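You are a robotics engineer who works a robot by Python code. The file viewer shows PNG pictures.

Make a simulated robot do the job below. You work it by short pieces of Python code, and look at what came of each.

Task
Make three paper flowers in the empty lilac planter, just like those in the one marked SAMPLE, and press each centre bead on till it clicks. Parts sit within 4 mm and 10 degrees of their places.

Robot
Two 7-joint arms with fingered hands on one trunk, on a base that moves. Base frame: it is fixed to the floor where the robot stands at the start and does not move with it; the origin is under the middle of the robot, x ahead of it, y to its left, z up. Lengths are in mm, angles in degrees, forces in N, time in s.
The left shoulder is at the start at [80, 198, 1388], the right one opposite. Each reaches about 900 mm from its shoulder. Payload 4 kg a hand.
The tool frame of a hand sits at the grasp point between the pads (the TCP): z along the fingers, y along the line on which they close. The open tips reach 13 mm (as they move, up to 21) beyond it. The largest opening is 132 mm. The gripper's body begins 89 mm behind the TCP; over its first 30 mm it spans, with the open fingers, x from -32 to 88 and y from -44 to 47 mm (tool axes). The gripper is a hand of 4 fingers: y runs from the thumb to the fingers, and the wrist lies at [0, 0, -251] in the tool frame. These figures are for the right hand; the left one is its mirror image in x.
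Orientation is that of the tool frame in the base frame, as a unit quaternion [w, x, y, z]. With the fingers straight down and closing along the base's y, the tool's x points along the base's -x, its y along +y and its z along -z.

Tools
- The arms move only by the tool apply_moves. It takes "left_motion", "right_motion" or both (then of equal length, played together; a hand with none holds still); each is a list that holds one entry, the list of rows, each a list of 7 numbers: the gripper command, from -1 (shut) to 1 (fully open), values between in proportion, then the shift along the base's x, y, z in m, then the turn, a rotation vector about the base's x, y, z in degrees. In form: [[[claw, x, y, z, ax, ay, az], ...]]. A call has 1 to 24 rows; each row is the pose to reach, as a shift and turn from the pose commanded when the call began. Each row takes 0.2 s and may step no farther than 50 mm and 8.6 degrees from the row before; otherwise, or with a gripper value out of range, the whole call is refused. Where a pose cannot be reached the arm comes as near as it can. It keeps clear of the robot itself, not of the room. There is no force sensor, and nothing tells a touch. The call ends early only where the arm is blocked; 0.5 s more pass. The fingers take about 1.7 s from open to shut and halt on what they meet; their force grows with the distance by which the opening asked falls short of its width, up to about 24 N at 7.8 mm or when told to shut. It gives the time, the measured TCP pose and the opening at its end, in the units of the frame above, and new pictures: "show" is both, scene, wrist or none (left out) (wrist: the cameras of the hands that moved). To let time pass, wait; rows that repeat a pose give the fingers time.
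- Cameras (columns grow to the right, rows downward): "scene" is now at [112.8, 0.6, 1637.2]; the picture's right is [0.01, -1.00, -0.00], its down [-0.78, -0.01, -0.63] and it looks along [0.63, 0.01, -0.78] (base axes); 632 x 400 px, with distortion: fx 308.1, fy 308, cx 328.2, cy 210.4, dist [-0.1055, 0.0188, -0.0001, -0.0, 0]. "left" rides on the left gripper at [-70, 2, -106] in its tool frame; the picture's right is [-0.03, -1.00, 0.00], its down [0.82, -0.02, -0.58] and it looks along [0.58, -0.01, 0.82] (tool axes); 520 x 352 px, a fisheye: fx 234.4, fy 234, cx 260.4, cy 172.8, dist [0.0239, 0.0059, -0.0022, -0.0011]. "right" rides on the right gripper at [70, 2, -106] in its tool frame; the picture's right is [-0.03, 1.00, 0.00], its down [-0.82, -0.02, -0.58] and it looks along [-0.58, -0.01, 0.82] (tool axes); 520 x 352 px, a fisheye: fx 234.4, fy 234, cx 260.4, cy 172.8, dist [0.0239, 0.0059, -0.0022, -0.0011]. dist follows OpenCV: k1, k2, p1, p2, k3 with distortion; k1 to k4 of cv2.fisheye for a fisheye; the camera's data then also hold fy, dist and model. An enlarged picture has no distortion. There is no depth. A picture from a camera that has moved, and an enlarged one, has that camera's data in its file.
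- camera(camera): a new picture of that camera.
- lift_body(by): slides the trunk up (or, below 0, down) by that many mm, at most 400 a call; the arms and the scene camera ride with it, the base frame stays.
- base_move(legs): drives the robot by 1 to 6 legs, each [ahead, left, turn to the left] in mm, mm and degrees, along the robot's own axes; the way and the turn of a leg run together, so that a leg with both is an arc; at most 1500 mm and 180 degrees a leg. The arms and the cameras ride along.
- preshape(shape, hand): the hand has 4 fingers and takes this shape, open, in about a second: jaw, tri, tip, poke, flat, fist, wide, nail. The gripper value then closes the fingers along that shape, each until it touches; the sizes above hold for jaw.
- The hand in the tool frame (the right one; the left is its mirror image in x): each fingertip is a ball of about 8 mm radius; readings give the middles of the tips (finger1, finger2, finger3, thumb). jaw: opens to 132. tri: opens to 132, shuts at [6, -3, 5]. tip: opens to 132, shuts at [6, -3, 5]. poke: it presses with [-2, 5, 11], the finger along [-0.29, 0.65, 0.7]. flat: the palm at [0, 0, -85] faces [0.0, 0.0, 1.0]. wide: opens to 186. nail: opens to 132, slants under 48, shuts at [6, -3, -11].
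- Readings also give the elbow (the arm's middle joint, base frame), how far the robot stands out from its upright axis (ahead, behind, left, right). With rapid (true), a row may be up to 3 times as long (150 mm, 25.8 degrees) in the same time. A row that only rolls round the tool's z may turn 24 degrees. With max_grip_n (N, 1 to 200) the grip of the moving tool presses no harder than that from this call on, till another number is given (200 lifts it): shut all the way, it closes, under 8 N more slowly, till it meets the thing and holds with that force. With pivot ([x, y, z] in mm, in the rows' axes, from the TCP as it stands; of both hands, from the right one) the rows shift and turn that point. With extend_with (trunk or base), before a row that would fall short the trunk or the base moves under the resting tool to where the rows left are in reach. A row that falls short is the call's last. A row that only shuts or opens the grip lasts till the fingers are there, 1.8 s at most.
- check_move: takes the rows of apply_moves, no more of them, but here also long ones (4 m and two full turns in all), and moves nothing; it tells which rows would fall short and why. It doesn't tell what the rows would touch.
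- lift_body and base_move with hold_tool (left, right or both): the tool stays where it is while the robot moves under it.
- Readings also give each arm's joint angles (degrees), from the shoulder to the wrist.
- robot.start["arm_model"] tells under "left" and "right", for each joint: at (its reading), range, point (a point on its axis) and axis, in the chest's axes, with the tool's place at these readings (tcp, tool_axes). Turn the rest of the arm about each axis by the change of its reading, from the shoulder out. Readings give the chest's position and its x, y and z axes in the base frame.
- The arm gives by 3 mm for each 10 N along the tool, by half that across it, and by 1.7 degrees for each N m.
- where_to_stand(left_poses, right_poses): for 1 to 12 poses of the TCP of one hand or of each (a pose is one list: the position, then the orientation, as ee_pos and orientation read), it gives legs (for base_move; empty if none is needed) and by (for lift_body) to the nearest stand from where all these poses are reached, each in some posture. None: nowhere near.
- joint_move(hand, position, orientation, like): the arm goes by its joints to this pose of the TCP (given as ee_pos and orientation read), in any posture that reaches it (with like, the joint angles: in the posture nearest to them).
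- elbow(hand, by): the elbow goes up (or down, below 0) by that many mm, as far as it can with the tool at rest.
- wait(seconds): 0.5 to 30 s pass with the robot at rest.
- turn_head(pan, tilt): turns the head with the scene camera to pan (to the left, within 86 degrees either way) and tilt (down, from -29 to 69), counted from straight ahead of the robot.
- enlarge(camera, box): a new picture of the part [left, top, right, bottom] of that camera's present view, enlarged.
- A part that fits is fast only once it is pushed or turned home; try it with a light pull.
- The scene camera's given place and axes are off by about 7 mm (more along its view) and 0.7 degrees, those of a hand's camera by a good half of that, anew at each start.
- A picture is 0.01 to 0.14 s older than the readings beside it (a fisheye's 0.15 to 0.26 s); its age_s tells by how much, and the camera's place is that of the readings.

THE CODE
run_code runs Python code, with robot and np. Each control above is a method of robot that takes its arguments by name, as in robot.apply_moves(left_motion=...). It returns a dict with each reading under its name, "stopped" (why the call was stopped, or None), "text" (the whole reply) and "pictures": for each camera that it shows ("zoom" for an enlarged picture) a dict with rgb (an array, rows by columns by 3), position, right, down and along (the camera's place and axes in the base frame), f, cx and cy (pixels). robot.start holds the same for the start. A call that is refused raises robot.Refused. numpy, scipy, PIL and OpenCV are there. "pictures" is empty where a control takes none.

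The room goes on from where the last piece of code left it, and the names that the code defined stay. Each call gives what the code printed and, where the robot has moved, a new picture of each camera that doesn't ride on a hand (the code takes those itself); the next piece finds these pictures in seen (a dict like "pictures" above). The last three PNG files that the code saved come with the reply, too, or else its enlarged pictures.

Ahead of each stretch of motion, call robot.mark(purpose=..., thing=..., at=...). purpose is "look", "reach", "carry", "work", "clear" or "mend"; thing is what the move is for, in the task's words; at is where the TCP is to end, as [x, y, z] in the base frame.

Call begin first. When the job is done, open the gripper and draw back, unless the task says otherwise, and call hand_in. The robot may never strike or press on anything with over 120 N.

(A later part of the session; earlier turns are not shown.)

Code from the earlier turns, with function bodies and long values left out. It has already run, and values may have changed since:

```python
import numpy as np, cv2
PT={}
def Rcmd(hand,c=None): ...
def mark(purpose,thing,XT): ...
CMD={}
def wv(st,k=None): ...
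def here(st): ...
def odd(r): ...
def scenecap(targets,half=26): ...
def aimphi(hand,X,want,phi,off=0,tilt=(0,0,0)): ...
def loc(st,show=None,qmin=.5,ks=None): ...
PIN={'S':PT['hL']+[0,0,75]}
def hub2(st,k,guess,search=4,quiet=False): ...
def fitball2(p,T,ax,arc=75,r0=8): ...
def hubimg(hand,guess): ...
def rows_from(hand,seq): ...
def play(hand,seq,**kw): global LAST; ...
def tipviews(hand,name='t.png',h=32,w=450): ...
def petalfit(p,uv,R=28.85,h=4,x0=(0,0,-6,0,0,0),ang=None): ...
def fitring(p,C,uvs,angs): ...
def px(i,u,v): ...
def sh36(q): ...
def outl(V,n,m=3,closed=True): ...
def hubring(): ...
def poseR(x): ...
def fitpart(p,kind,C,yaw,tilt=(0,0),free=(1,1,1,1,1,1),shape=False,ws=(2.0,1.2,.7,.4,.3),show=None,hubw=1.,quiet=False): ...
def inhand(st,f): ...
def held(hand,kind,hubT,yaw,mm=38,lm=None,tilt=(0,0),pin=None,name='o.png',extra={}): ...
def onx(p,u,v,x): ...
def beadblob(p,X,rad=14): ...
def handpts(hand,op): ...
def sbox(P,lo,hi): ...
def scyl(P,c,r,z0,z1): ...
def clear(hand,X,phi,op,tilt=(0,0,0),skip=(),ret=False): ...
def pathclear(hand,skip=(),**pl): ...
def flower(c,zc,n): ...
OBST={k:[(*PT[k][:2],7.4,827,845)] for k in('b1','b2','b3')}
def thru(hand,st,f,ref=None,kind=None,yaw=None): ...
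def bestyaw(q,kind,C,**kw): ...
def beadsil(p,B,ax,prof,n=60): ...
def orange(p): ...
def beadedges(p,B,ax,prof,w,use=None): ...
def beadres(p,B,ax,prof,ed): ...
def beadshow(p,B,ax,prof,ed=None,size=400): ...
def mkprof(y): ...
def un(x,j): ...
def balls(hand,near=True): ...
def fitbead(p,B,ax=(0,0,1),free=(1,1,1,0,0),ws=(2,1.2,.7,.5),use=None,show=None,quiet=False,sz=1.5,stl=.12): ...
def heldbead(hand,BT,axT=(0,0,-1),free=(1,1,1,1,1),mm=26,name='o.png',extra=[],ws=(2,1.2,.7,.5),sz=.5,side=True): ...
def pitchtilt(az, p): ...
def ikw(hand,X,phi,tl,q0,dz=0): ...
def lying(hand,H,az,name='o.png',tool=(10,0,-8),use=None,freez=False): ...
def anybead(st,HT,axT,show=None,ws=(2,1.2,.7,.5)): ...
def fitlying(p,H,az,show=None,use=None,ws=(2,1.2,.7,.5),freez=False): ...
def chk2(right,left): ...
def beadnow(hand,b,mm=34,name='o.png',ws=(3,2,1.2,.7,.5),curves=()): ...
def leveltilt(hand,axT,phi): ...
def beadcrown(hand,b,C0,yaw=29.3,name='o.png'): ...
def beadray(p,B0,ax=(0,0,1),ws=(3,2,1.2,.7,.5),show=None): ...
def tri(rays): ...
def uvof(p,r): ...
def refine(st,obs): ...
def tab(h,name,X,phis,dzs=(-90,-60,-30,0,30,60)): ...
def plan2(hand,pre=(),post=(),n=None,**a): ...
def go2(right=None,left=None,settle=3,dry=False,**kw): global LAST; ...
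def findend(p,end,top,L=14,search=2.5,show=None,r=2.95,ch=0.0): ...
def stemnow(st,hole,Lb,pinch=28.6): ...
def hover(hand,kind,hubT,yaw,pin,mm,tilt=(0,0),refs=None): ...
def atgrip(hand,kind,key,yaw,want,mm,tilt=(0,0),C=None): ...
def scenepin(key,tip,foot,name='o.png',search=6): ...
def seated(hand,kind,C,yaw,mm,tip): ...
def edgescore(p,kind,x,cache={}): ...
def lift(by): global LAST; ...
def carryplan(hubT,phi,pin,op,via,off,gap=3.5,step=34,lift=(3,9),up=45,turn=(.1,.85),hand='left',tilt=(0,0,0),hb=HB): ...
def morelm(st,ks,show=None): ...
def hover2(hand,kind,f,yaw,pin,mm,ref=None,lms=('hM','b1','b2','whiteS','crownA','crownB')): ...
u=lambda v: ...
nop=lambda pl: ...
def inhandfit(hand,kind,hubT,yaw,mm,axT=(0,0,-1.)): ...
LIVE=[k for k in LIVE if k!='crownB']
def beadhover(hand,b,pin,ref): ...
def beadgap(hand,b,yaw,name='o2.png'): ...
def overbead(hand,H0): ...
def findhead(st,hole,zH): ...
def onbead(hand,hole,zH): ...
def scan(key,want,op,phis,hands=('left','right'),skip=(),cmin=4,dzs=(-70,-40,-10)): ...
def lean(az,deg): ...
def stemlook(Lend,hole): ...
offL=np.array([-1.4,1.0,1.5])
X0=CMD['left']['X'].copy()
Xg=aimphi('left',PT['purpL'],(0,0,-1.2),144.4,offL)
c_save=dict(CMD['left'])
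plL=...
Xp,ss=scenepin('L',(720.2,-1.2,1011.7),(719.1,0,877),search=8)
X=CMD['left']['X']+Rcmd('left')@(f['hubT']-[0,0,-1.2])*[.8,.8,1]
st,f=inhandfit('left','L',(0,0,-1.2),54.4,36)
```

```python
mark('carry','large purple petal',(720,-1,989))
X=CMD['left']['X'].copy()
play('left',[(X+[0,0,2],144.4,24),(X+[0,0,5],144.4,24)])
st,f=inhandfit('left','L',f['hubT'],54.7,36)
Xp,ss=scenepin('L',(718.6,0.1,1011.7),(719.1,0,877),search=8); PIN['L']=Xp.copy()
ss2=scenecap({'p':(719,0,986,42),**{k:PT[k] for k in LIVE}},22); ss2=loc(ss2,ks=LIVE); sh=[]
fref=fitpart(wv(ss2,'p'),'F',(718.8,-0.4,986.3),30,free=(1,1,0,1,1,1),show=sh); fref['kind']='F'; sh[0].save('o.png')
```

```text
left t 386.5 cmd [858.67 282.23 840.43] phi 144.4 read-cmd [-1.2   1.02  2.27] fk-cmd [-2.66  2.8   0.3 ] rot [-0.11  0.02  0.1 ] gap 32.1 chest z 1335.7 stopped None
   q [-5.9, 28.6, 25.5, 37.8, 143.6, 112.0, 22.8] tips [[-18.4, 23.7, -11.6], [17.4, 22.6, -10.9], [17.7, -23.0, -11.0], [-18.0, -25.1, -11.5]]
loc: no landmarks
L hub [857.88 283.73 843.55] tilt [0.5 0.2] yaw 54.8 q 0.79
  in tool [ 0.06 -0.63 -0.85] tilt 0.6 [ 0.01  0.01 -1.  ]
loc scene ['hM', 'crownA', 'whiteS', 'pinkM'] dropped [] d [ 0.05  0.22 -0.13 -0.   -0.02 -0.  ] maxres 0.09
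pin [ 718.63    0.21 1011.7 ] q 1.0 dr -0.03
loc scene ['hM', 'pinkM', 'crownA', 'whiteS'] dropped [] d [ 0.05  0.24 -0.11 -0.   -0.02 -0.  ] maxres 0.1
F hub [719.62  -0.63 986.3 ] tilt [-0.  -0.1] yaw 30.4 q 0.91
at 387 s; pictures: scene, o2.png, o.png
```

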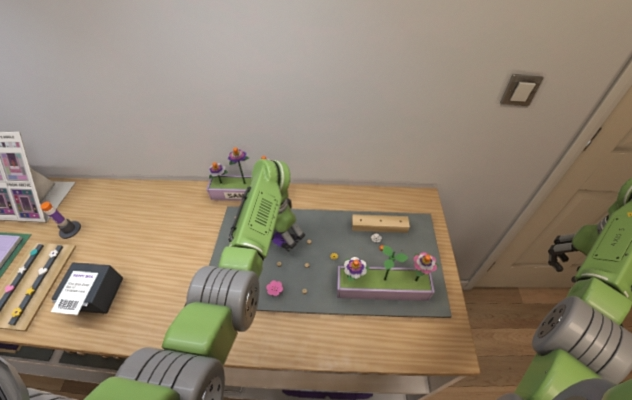

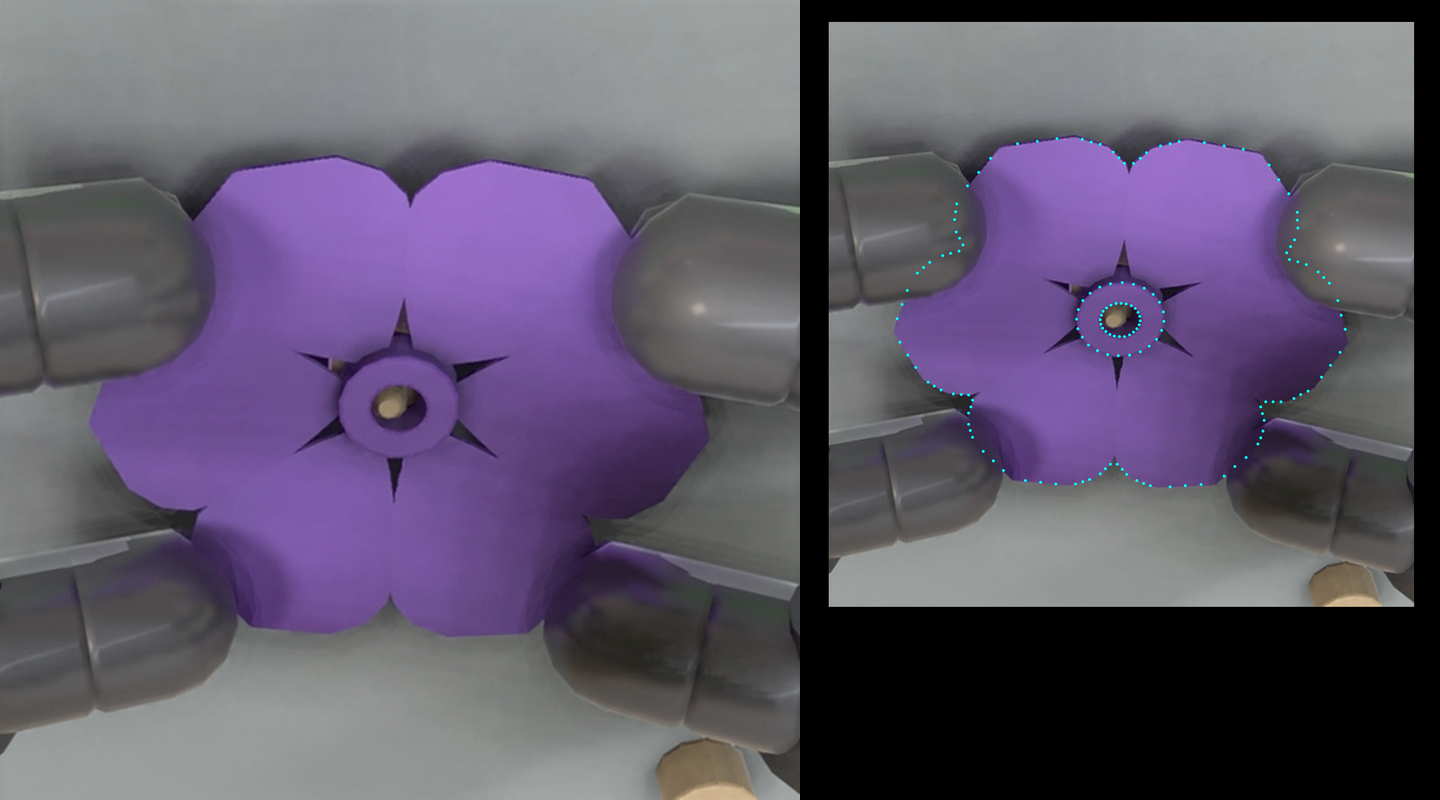

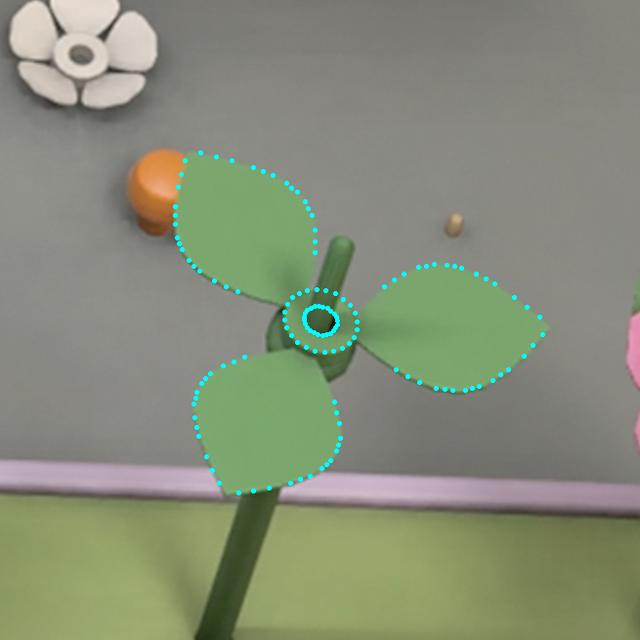

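```python
OBST.pop('purpL'); OBST['peg12']=[(856.9,282.3)+tuple(OBST['peg11'][0][2:])]+[(856.9,282.3)+tuple(c[2:]) for c in OBST['peg11'][1:]]
OBST['flT']=flower((719,0),982,1)
pl,Xv=carryplan(f['hubT'],149.1,PIN['L'],24,[(835,240,985),(755,90,1045)],offL,step=34)
s=Rcmd('left')@np.array([0,0.8,0]); pl['pre']=[(X+s,o) for X,o in pl['pre']]; pl['wps'][0]=pl['wps'][0]+s
go2(left=pl,settle=4,max_grip_n=3)
st,g=hover2('left','L',f,59.5,PIN['L'],38,ref=fref,lms=('hM','b2','whiteS','crownA'))
```

```text
15 rows; [(21.2, 'peg12', 'finger', [859.0, 282.0, 845.0]), (25.0, 'flT', 'finger', [720.0, -1.0, 1022.0]), (33.8, 'peg2', 'finger', [859.0, 282.0, 845.0]), (39.6, 'peg7', 'finger', [859.0, 282.0, 845.0])]
19 rows every row is in reach
left 
left t 391.3 cmd [ 719.66   -1.3  1017.15] phi 149.1 read-cmd [-1.95  1.44  0.65] fk-cmd [-3.03  1.22  1.96] rot [ 0.23 -0.03 -0.34] gap 31.3 chest z 1336.4 stopped None
   q [-40.4, 21.2, 52.2, 43.3, 110.5, 158.6, 28.8] tips [[-18.4, 23.7, -11.6], [18.1, 22.0, -11.8], [17.7, -23.0, -11.0], [-18.1, -24.1, -10.9]]
loc left ['crownA'] dropped [] d [ 0.18 -0.72 -0.09 -0.02 -0.   -0.01] maxres 0.0 true-cmd [-1.77  0.72  0.56]
['crownA']
d [ 0.2  -0.69 -0.14 -0.03 -0.   -0.02] res [0.]
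true-cmd [-1.75  0.74  0.51]
L hub [ 718.24   -0.14 1018.43] tilt [0.6 0.3] yaw 59.5 q 0.76
  in tool [ 0.07 -0.52 -0.77] tilt 0.6 [ 0.01  0.   -1.  ]
  pin - hub bottom (landmarks) [ 0.41  0.31 -2.43]
F hub [719.34  -0.66 986.3 ] tilt [-0.  -0.1] yaw 30.4 q 0.79
  pin - hub bottom (part below) [ 0.13  0.28 -2.43]
at 391 s; pictures: scene, o2.png
```

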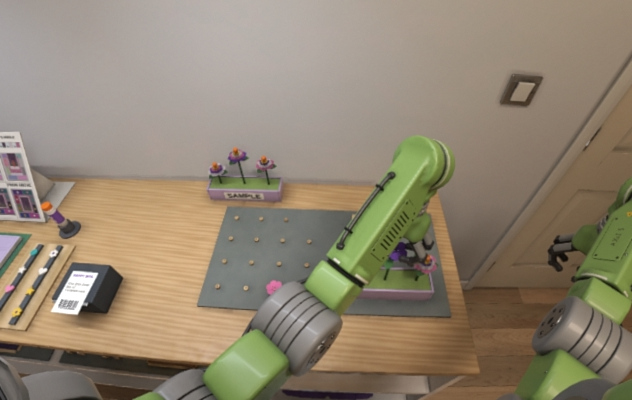

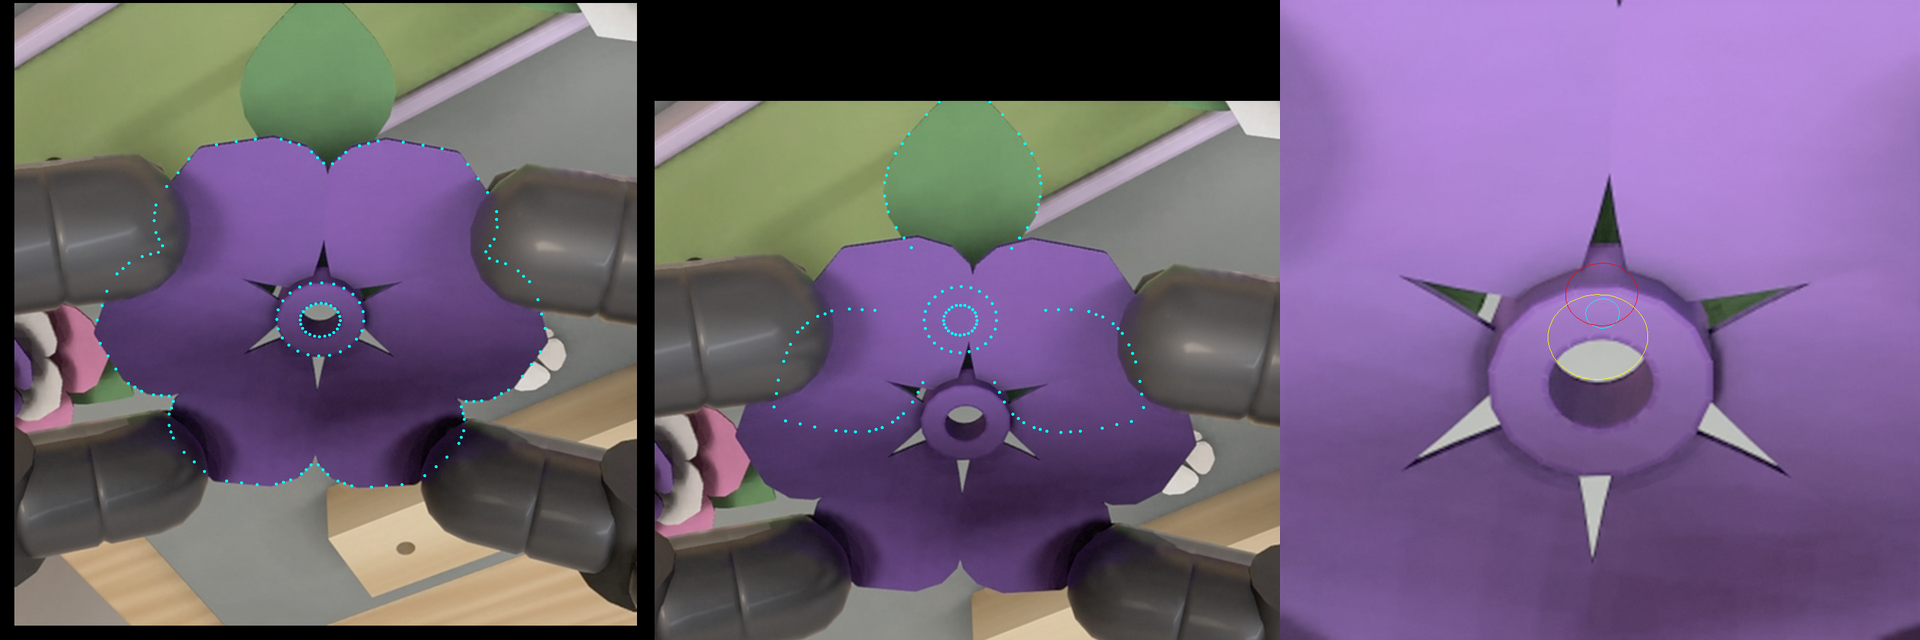

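```python
X=CMD['left']['X']+[0.15,0.25,-1.3]
play('left',[(X,149.1,24)]*3)
st,g=hover2('left','L',g,59.5,PIN['L'],38,ref=fref,lms=('hM','b2','whiteS','crownA'))
```

```text
left t 392.0 cmd [ 719.81   -1.05 1015.85] phi 149.1 read-cmd [-1.58  1.55  0.65] fk-cmd [-2.97  1.96  1.8 ] rot [ 0.23 -0.03 -0.34] gap 31.3 chest z 1336.4 stopped None
   q [-40.3, 21.1, 52.0, 43.5, 110.6, 158.5, 28.8] tips [[-18.4, 23.7, -11.6], [18.1, 22.0, -11.8], [17.7, -23.0, -11.0], [-18.1, -24.1, -10.9]]
loc left ['crownA'] dropped [] d [-0.59 -0.43 -0.28 -0.02  0.02  0.01] maxres 0.01 true-cmd [-2.17  1.12  0.37]
['crownA']
d [-0.53 -0.39 -0.41 -0.02  0.02  0.01] res [0.]
true-cmd [-2.11  1.16  0.24]
L hub [ 718.      0.54 1016.91] tilt [0.5 0.4] yaw 59.5 q 0.77
  in tool [ 0.03 -0.52 -0.82] tilt 0.6 [ 0.01  0.   -1.  ]
  pin - hub bottom (landmarks) [ 0.66 -0.36 -0.91]
F hub [719.59  -0.42 986.3 ] tilt [-0.  -0.1] yaw 30.4 q 0.82
  pin - hub bottom (part below) [ 0.63 -0.16 -0.91]
at 392 s; pictures: scene, o2.png
```

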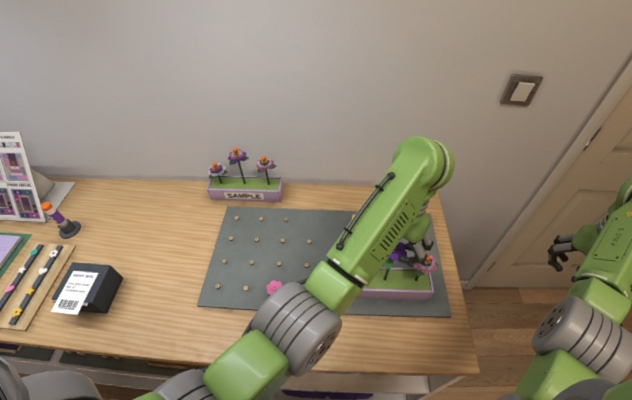

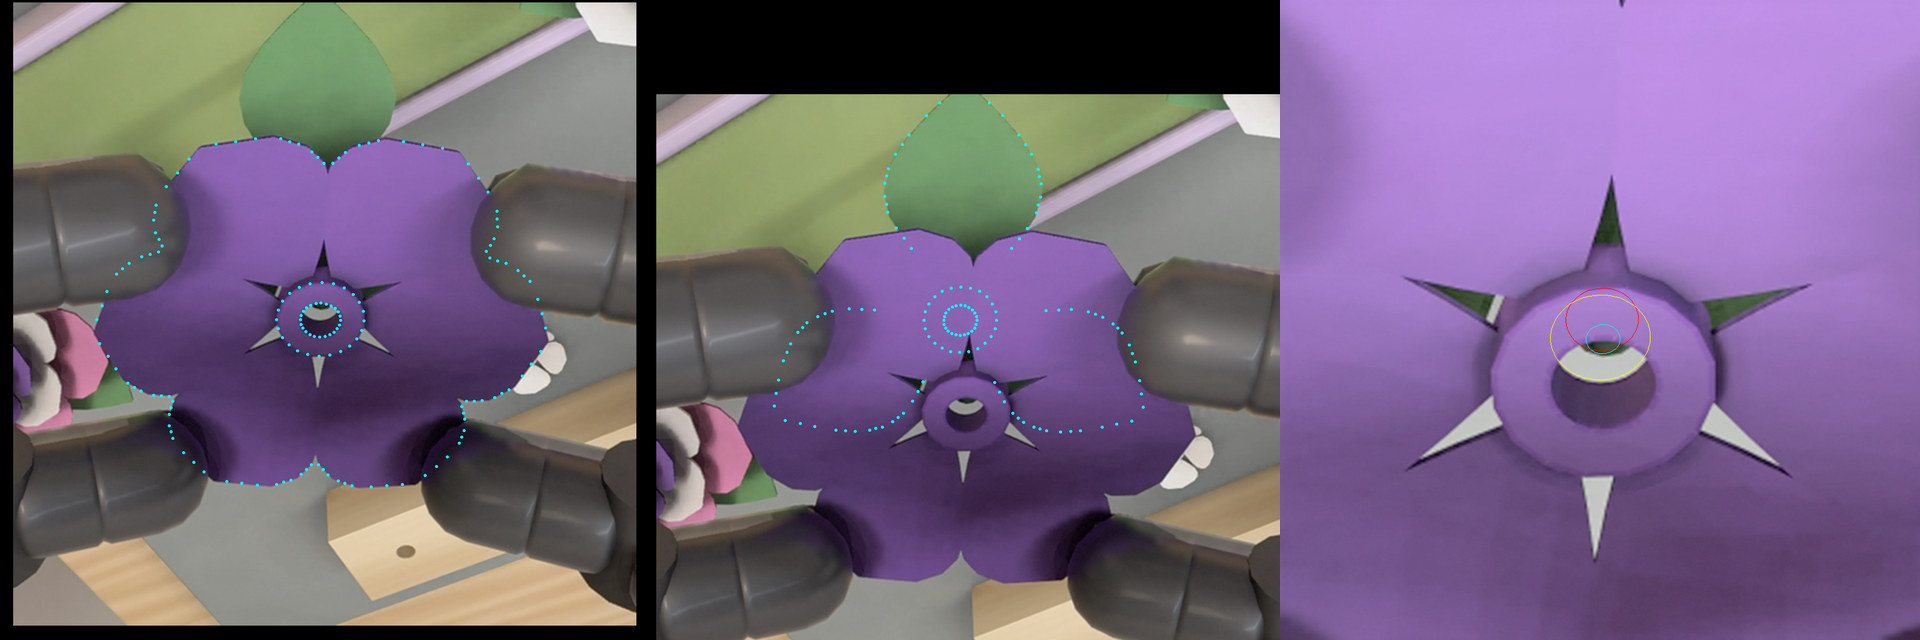

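```python
X=CMD['left']['X']+[0.5,-0.15,0]
play('left',[(X+[0,0,d],149.1,24) for d in(-0.8,-2.3,-4.2,-6.2)])
st,g2=hover2('left','L',g,59.5,PIN['L'],38,lms=('hM','b2','whiteS','crownA'))
```

```text
left t 393.1 cmd [ 720.31   -1.2  1009.65] phi 149.1 read-cmd [-1.1   0.84  1.25] fk-cmd [-2.7  -0.13  0.46] rot [ 0.23 -0.03 -0.34] gap 31.3 chest z 1338.7 stopped None
   q [-40.4, 20.8, 51.5, 42.9, 114.0, 154.7, 32.1] tips [[-18.4, 23.7, -11.6], [18.1, 22.0, -11.8], [17.7, -23.0, -11.0], [-18.1, -24.1, -10.9]]
loc left ['crownA'] dropped [] d [-0.01  0.12  0.02  0.   -0.    0.  ] maxres 0.0 true-cmd [-1.11  0.96  1.27]
['crownA']
d [-0.01  0.12  0.04  0.   -0.    0.  ] res [0.]
true-cmd [-1.11  0.96  1.28]
L hub [ 719.48    0.19 1011.78] tilt [0.5 0.4] yaw 59.5 q 0.76
  in tool [ 0.02 -0.52 -0.85] tilt 0.6 [ 0.01  0.   -1.  ]
  pin - hub bottom (landmarks) [-0.81 -0.02  4.22]
at 393 s; pictures: scene, o2.png
```

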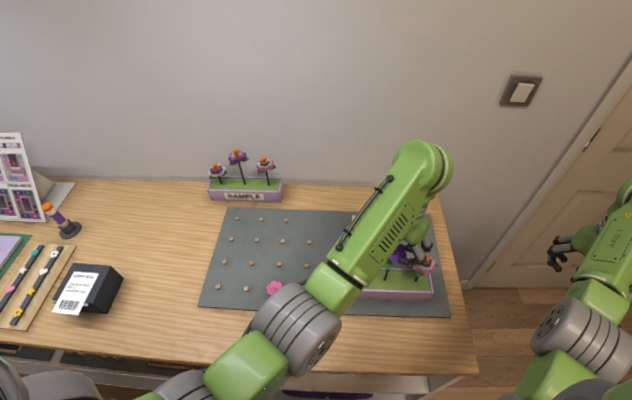

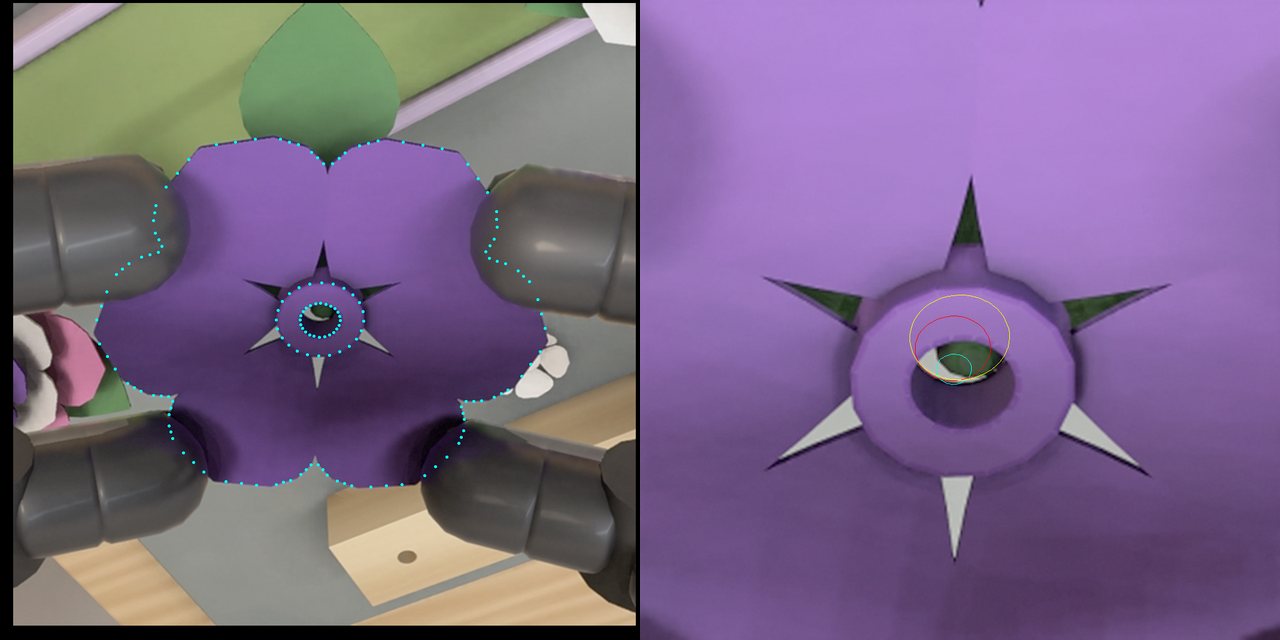

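```python
X0=CMD['left']['X'].copy(); Xe=X0+[0,0,-19.8]
print(clear('left',Xe+offL,149.1,42,skip=['flT'],ret=True)[:2])
play('left',[(X0+(Xe-X0)*t,149.1,24) for t in(.15,.42,.72,.92,1,1)])
st,g3=seated('left','L',(719.3,0.2,991.8),59.5,38,PIN['L'])
```

```text
[(20.9, 'flM', 'finger'), (45.0, 'flS', 'finger')]
left t 394.4 cmd [720.31  -1.2  989.85] phi 149.1 read-cmd [-0.99  0.45  1.05] fk-cmd [-1.08 -0.05  1.55] rot [ 0.23 -0.03 -0.34] gap 31.3 chest z 1338.7 stopped None
   q [-40.3, 21.0, 46.8, 46.3, 116.9, 151.3, 35.0] tips [[-18.4, 23.7, -11.6], [18.1, 22.0, -11.8], [17.7, -23.0, -11.0], [-18.1, -24.1, -10.9]]
loc left ['crownA', 'whiteS'] dropped [] d [-1.19 -0.19  1.3   0.02 -0.   -0.03] maxres 0.03 true-cmd [-2.18  0.26  2.35]
L hub [718.37  -0.46 993.22] tilt [0.8 0.3] yaw 59.5 q 0.73
  in tool [-0.04 -0.53 -1.02] tilt 0.7 [ 0.01  0.01 -1.  ]
at 394 s; pictures: scene, o2.png
```

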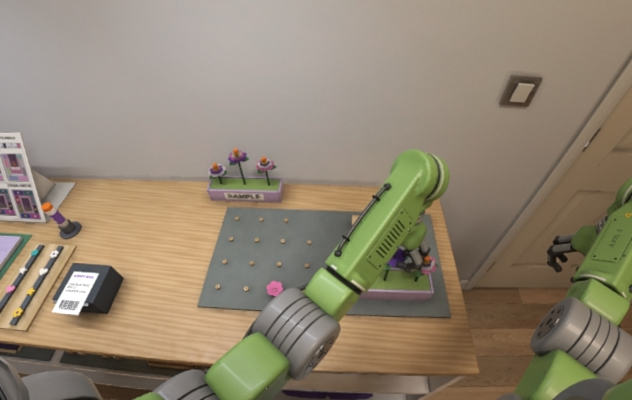

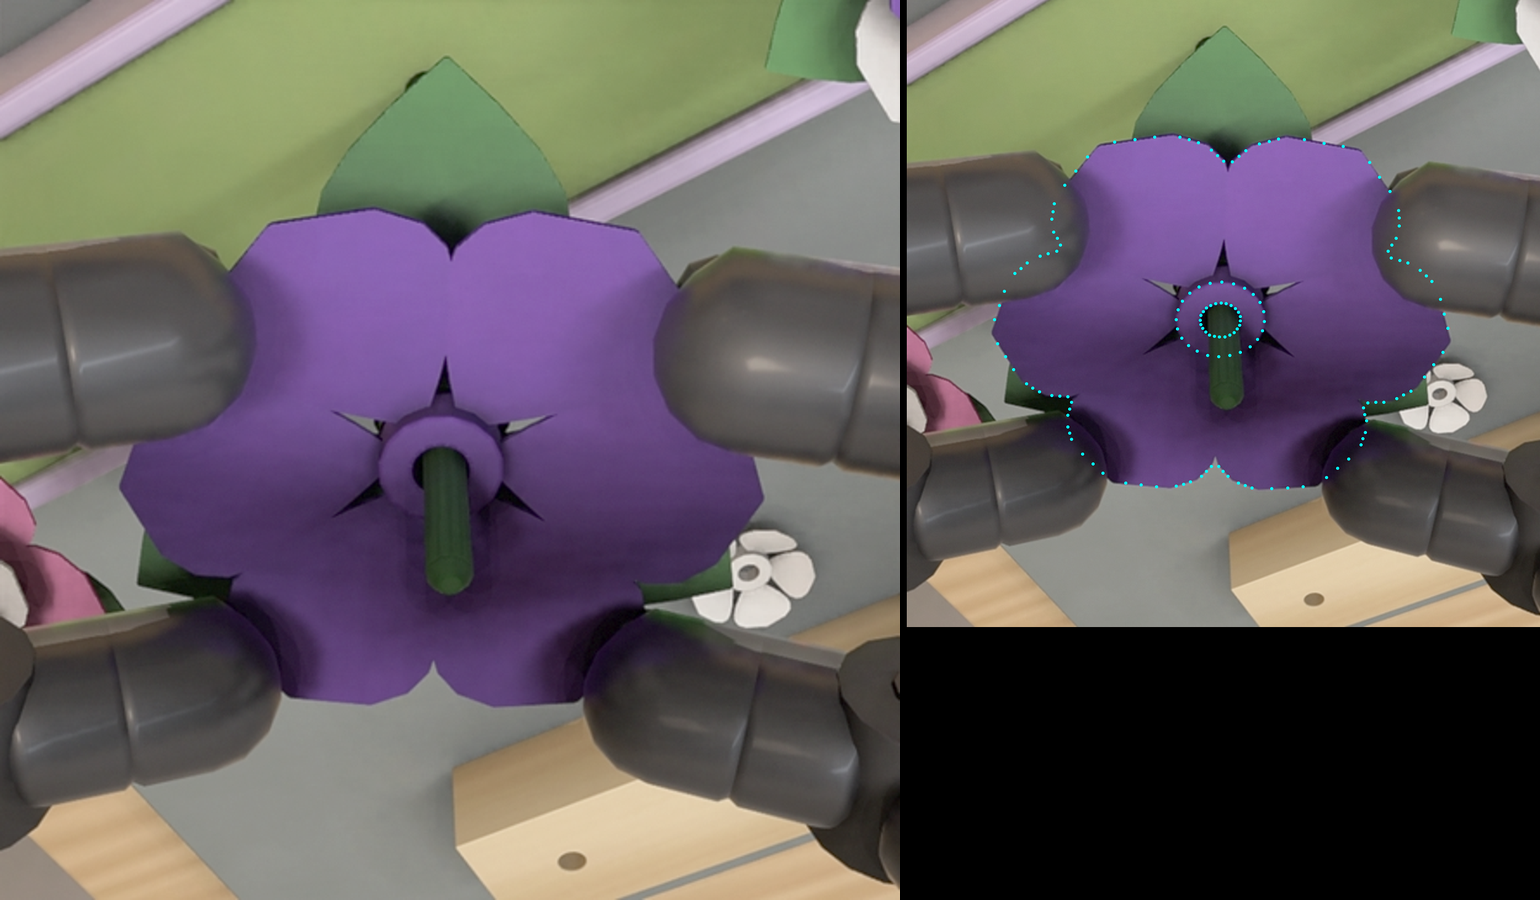

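```python
X=CMD['left']['X']+[0.3,0.2,-1.0]
mark('clear','large purple petal',X+[0,0,50])
play('left',[(X,149.1,24),(X,149.1,34),(X,149.1,42)],max_grip_n=4)
st,g3=seated('left','L',(719,0,991),59.5,38,PIN['L'])
OBST['flT']=flower((719,0),982,2)
X0=CMD['left']['X'].copy(); Xg=aimphi('left',PT['pinkM'],(0,0,-1.3),109.4,offL+[0,0.5,1.2])
plL=dict(pre=[(X0+[0,0,7],42),(X0+[0,0,21],42)],wps=[X0+[0,0,48],(715,120,1030),(703,265,940),Xg+[0,0,40],Xg+[0,0,6]],post=[(Xg+[0,0,2],32),(Xg,32)],phi=109.4,op=32,step=42,rad=40,turn=(.15,.8),opspan=(.3,.7))
c_save=dict(CMD['left']); CMD['left']=dict(CMD['left'],X=X0+[0,0,21]); pathclear('left',skip=['pinkM'],**nop(plL)); CMD['left']=c_save
go2(left=plL,dry=True)
```

```text
left t 395.7 cmd [720.61  -1.   988.85] phi 149.1 read-cmd [-0.89  0.68  0.65] fk-cmd [-1.54 -0.2   2.15] rot [ 0.23 -0.03 -0.34] gap 42.4 chest z 1338.7 stopped None
   q [-40.3, 20.9, 46.8, 46.4, 117.0, 151.2, 35.1] tips [[-18.5, 30.6, -10.9], [18.3, 29.6, -11.3], [17.9, -29.6, -9.7], [-19.4, -29.6, -11.5]]
loc left ['crownA', 'whiteS'] dropped [] d [-0.5  -0.19  0.47  0.01  0.   -0.02] maxres 0.01 true-cmd [-1.4   0.49  1.12]
L hub [718.64   0.21 993.13] tilt [-2.9  2.5] yaw 57.0 q 0.59
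  in tool [-0.86 -0.32 -3.16] tilt 4.0 [ 0.01 -0.07 -1.  ]
12 rows; [(24.6, 'flT', 'finger', [721.0, -1.0, 1015.0]), (27.4, 'peg9', 'finger', [703.0, 282.0, 842.0]), (40.5, 'flM', 'finger', [721.0, -1.0, 1015.0]), (43.1, 'peg0', 'finger', [703.0, 282.0, 842.0])]
16 rows every row is in reach
left
at 396 s; pictures: scene, o2.png
```

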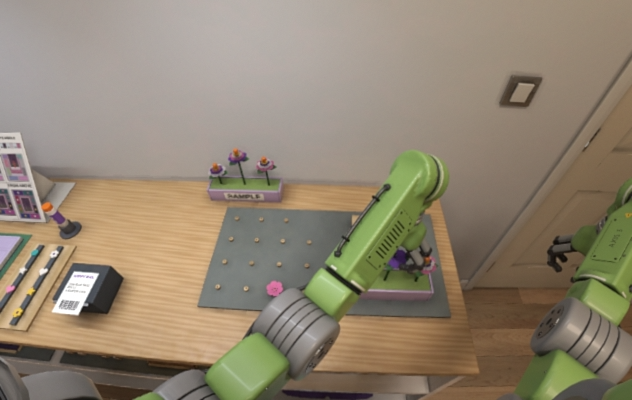

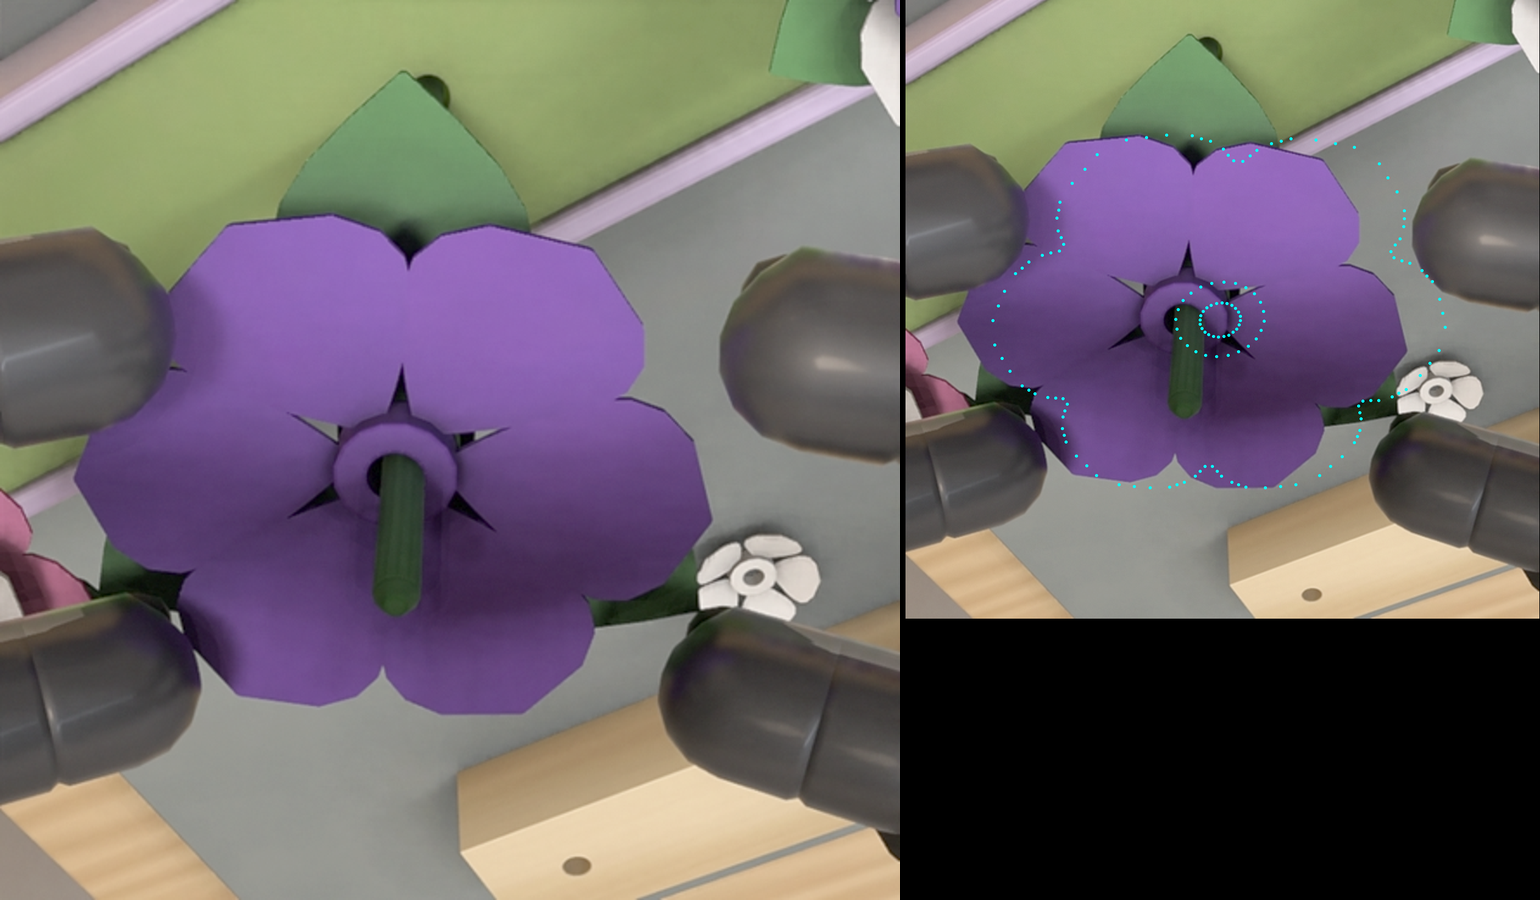

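```python
P,R=here(st); sh=[]
g3=fitpart(wv(st,'big'),'L',np.array([719,0,991])+R@np.array([0,4.5,0]),58,show=sh); h=inhand(st,g3); sh[0].save('o.png')
print(R@np.array([h[0],h[1],0]))
```

```text
L hub [717.65  -4.68 990.59] tilt [ 1.6 -0.6] yaw 57.2 q 0.85
  in tool [ 0.83  4.38 -0.64] tilt 1.5 [ 0.    0.03 -1.  ]
[-1.56 -4.17 -0.01]
at 396 s; pictures: o.png
```

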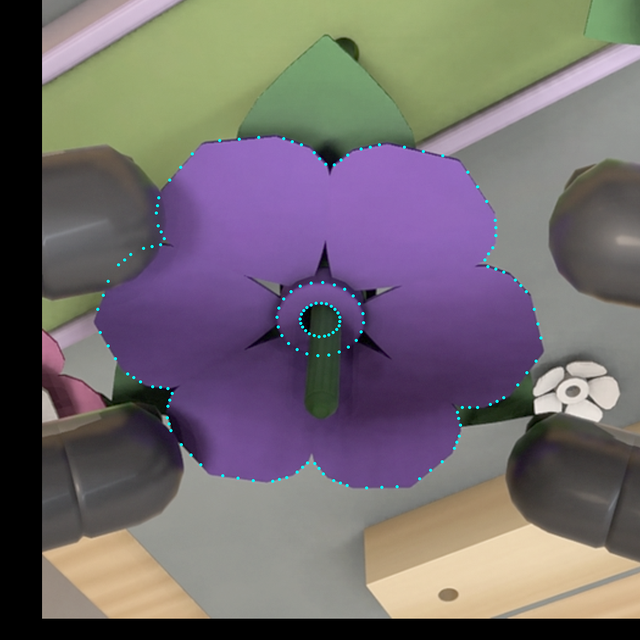

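```python
s=np.array([-1.6,-4.2,0])
plL['pre']=[(X0+s*0.9+[0,0,0.8],43),(X0+s+[0,0,7],43),(X0+s+[0,0,21],43)]; plL['wps'][0]=X0+s+[0,0,48]
mark('reach','medium pink petal',Xg)
go2(left=plL,settle=4)
LIVE.remove('pinkM')
st,f=atgrip('left','M','pinkM',19.4,(0,0,-1.3),30)
Xp,ss=scenepin('L',(717.5,-5.5,1011.7),(719.1,0,877),search=8); print(Xp)
```

```text
left t 400.0 cmd [703.02 282.43 835.79] phi 109.4 read-cmd [-1.14  2.72  0.71] fk-cmd [-1.14  3.14  1.74] rot [-0.15 -0.05 -0.26] gap 31.5 chest z 1339.0 stopped None
   q [-7.7, -19.3, 60.8, 57.2, 138.1, 122.1, -16.3] tips [[-17.7, 23.9, -10.4], [17.6, 23.9, -11.6], [18.7, -23.0, -11.0], [-19.2, -24.2, -11.3]]
loc left ['crownA'] dropped [] d [-0.24 -1.01  1.24 -0.04 -0.03 -0.02] maxres 0.01 true-cmd [-1.38  1.72  1.95]
M hub [701.58 283.97 840.2 ] tilt [0.1 0. ] yaw 19.4 q 1.0
  in tool [ 0.16  0.12 -2.46] tilt 0.3 [ 0.01  0.   -1.  ]
loc scene ['hM', 'crownA', 'whiteS'] dropped [] d [ 0.14  0.38 -0.09  0.01 -0.02 -0.03] maxres 0.09
pin [ 716.91   -4.15 1011.7 ] q 1.0 dr -0.03
[ 716.91   -4.15 1011.7 ]
at 400 s; pictures: scene, o2.png, o.png
```

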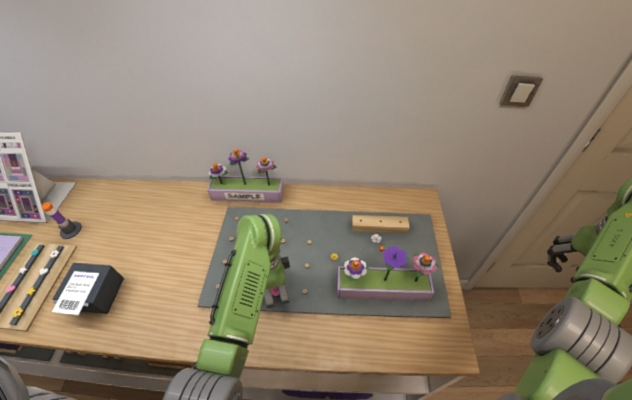

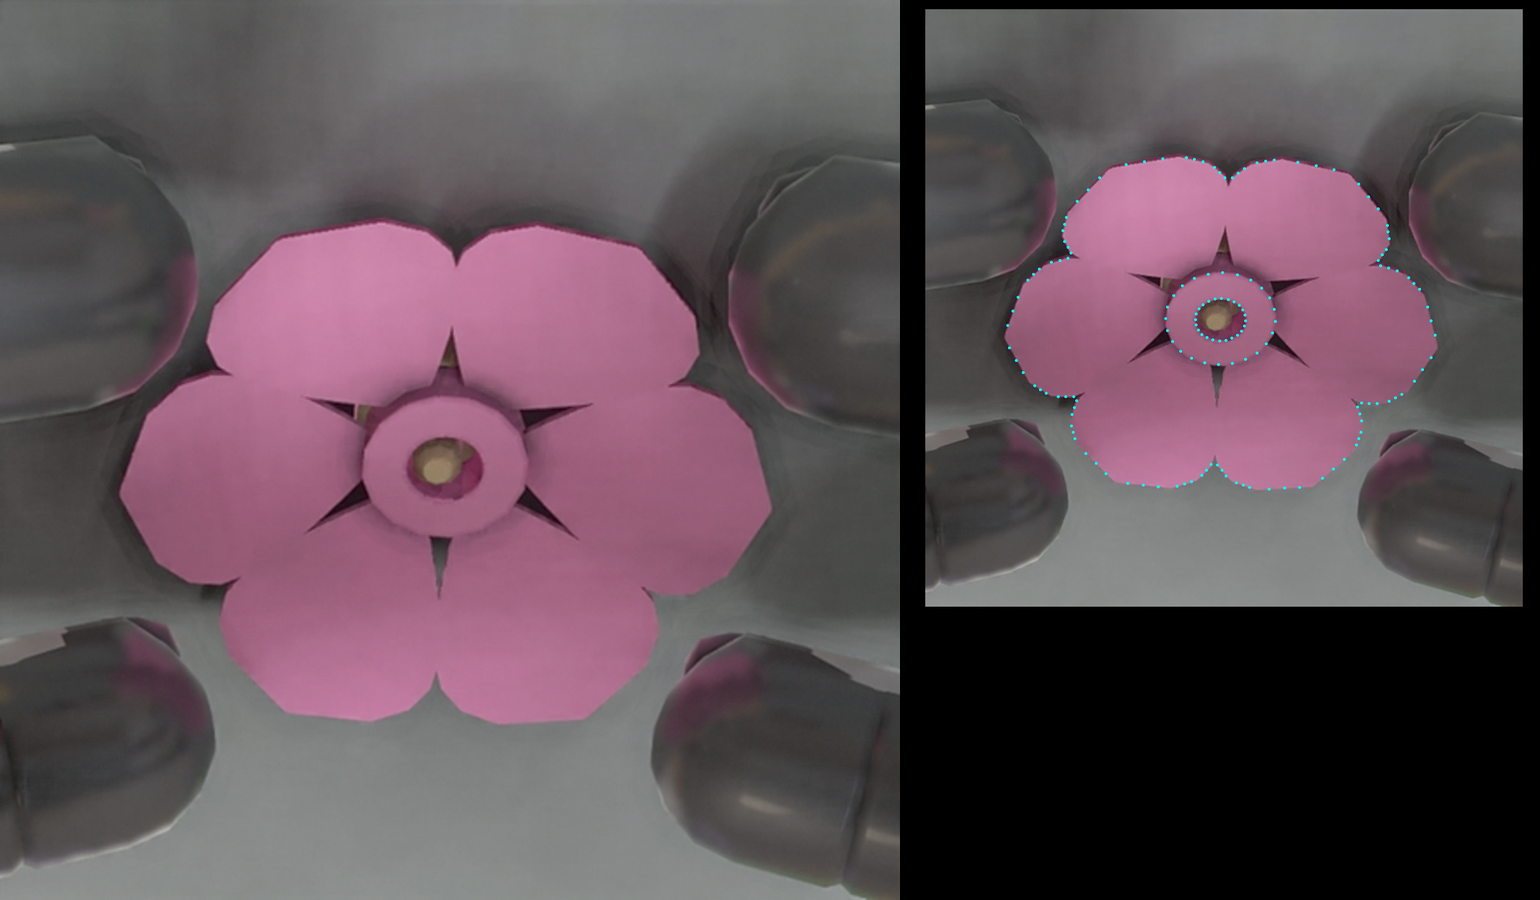

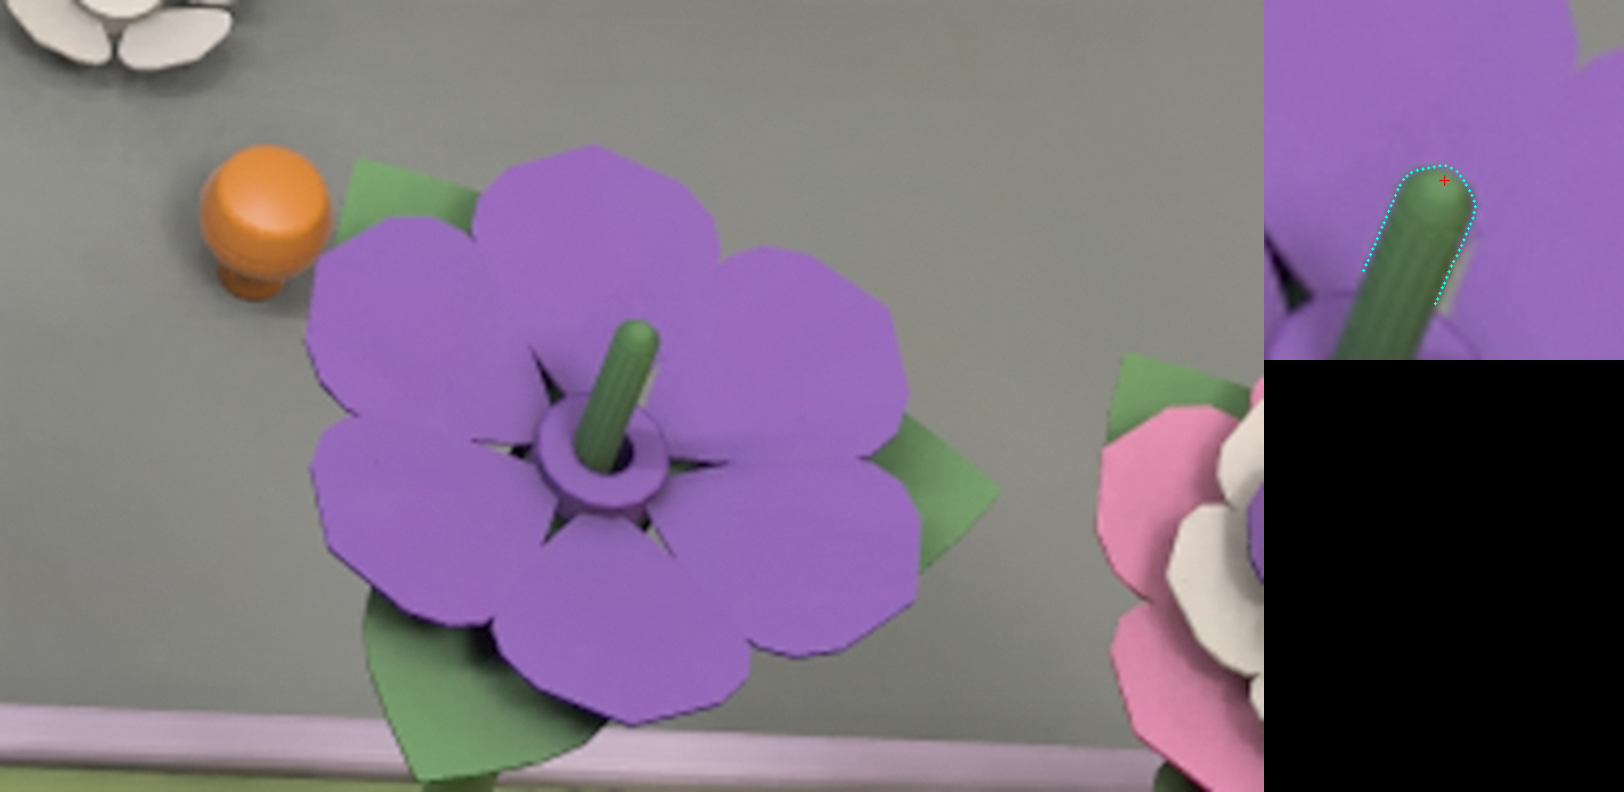

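```python
PIN['L']=Xp.copy()
X=CMD['left']['X']+[0,0,1.0]
play('left',[(X,109.4,32),(X,109.4,27),(X,109.4,14)],max_grip_n=3)
st,f=inhandfit('left','M',(0,0,-1.3),19.4,30)
```

```text
left t 401.3 cmd [703.02 282.43 836.79] phi 109.4 read-cmd [-1.11  3.67  0.61] fk-cmd [-1.53  3.8   1.87] rot [-0.15 -0.05 -0.26] gap 20.5 chest z 1339.1 stopped None
   q [-7.6, -19.4, 61.0, 57.2, 138.0, 122.3, -16.5] tips [[-18.1, 17.8, -10.9], [17.4, 18.7, -10.8], [17.9, -16.6, -11.4], [-19.2, -18.9, -10.9]]
loc: no landmarks
M hub [702.16 285.99 838.5 ] tilt [0.5 0.2] yaw 17.6 q 0.81
  in tool [ 0.19 -0.2  -1.1 ] tilt 0.7 [ 0.01 -0.   -1.  ]
at 402 s; pictures: scene, o2.png
```

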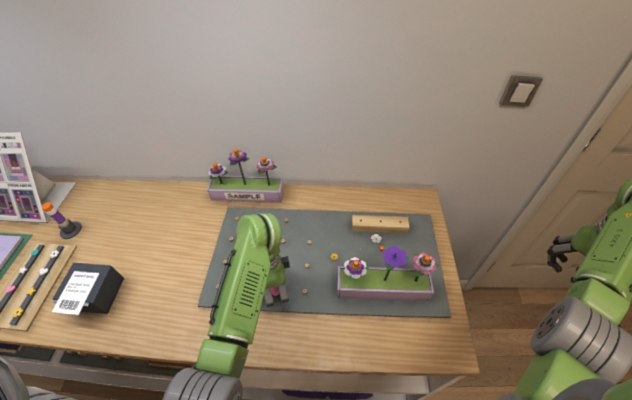

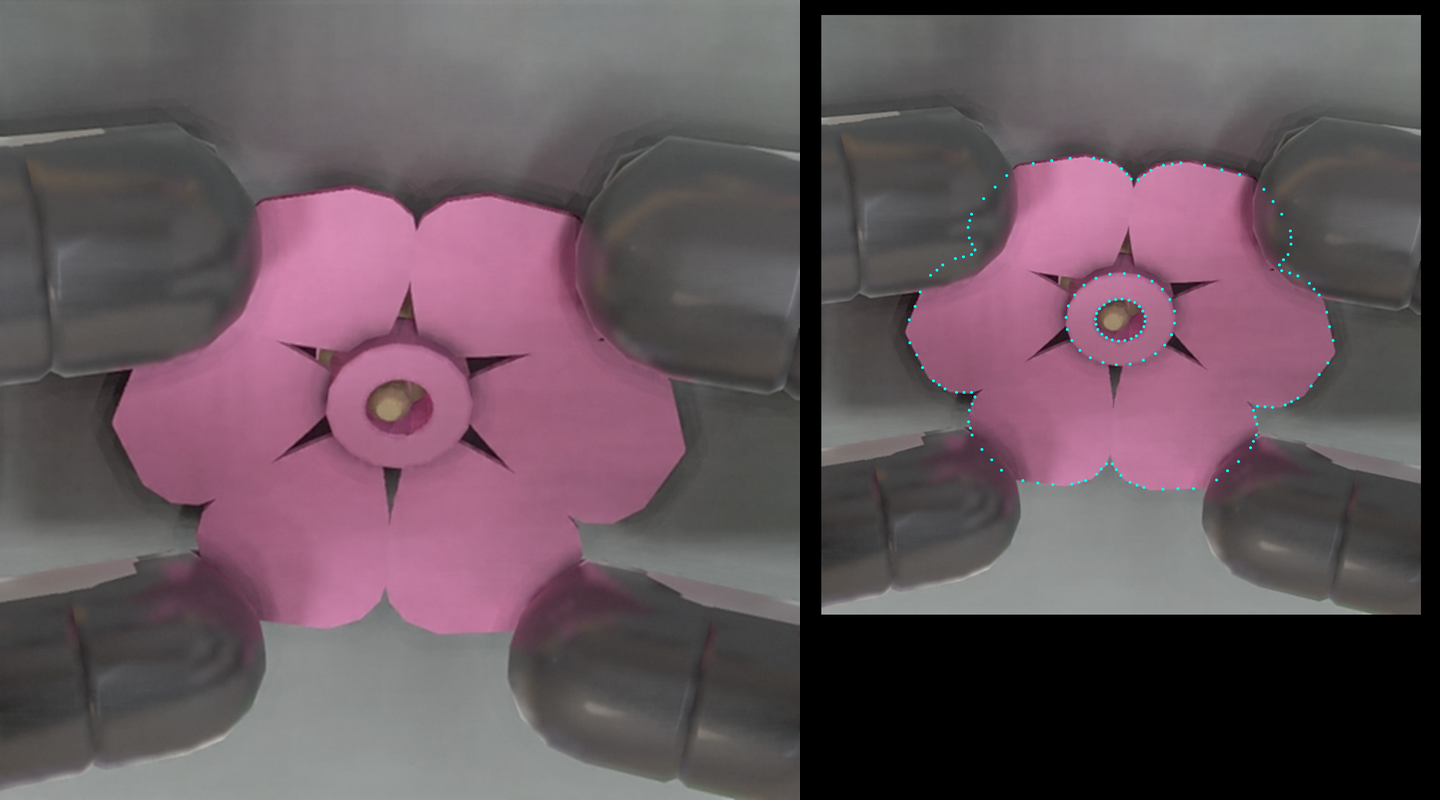

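```python
mark('carry','medium pink petal',(718,-5,994))
X=CMD['left']['X']+Rcmd('left')@np.array([0,0.5,0])
play('left',[(X+[0,0,2],109.4,14),(X+[0,0,4.7],109.4,14)])
st,f=inhandfit('left','M',f['hubT'],17.6,30)
Xp,ss=scenepin('L',PIN['L'],(719.1,0,877),search=8); PIN['L']=Xp.copy()
ss2=scenecap({'p':(717.5,-4,990,42),**{k:PT[k] for k in LIVE}},22); ss2=loc(ss2,ks=LIVE); sh=[]
fref=fitpart(wv(ss2,'p'),'L',(717.5,-4,990.7),57.2,tilt=(1.5,-.8),free=(1,1,0,1,1,1),show=sh); fref['kind']='L'; sh[0].save('o.png')
```

```text
left t 402.3 cmd [702.55 282.26 841.49] phi 109.4 read-cmd [-0.54  1.37  0.81] fk-cmd [-1.11  2.46  1.39] rot [-0.15 -0.05 -0.26] gap 20.1 chest z 1339.0 stopped None
   q [-7.8, -19.7, 61.7, 57.4, 137.5, 123.2, -16.8] tips [[-17.8, 17.6, -10.6], [17.8, 17.4, -11.7], [17.9, -16.6, -11.4], [-19.2, -18.9, -10.9]]
loc left ['crownA'] dropped [] d [-0.4   0.27 -0.71  0.03  0.02 -0.01] maxres 0.01 true-cmd [-0.94  1.64  0.1 ]
M hub [702.08 283.92 842.55] tilt [-0.3 -0. ] yaw 16.8 q 0.8
  in tool [ 0.14 -0.45 -0.96] tilt 0.3 [-0. -0. -1.]
loc scene ['hM', 'crownA', 'whiteS'] dropped [] d [ 0.16  0.47 -0.12  0.   -0.02 -0.03] maxres 0.12
pin [ 716.89   -4.11 1011.7 ] q 1.0 dr -0.03
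loc scene ['hM', 'crownA', 'whiteS'] dropped [] d [ 0.17  0.47 -0.12  0.01 -0.02 -0.03] maxres 0.12
L hub [717.69  -4.46 990.7 ] tilt [ 1.3 -0.5] yaw 57.0 q 0.96
at 402 s; pictures: scene, o2.png, o.png
```

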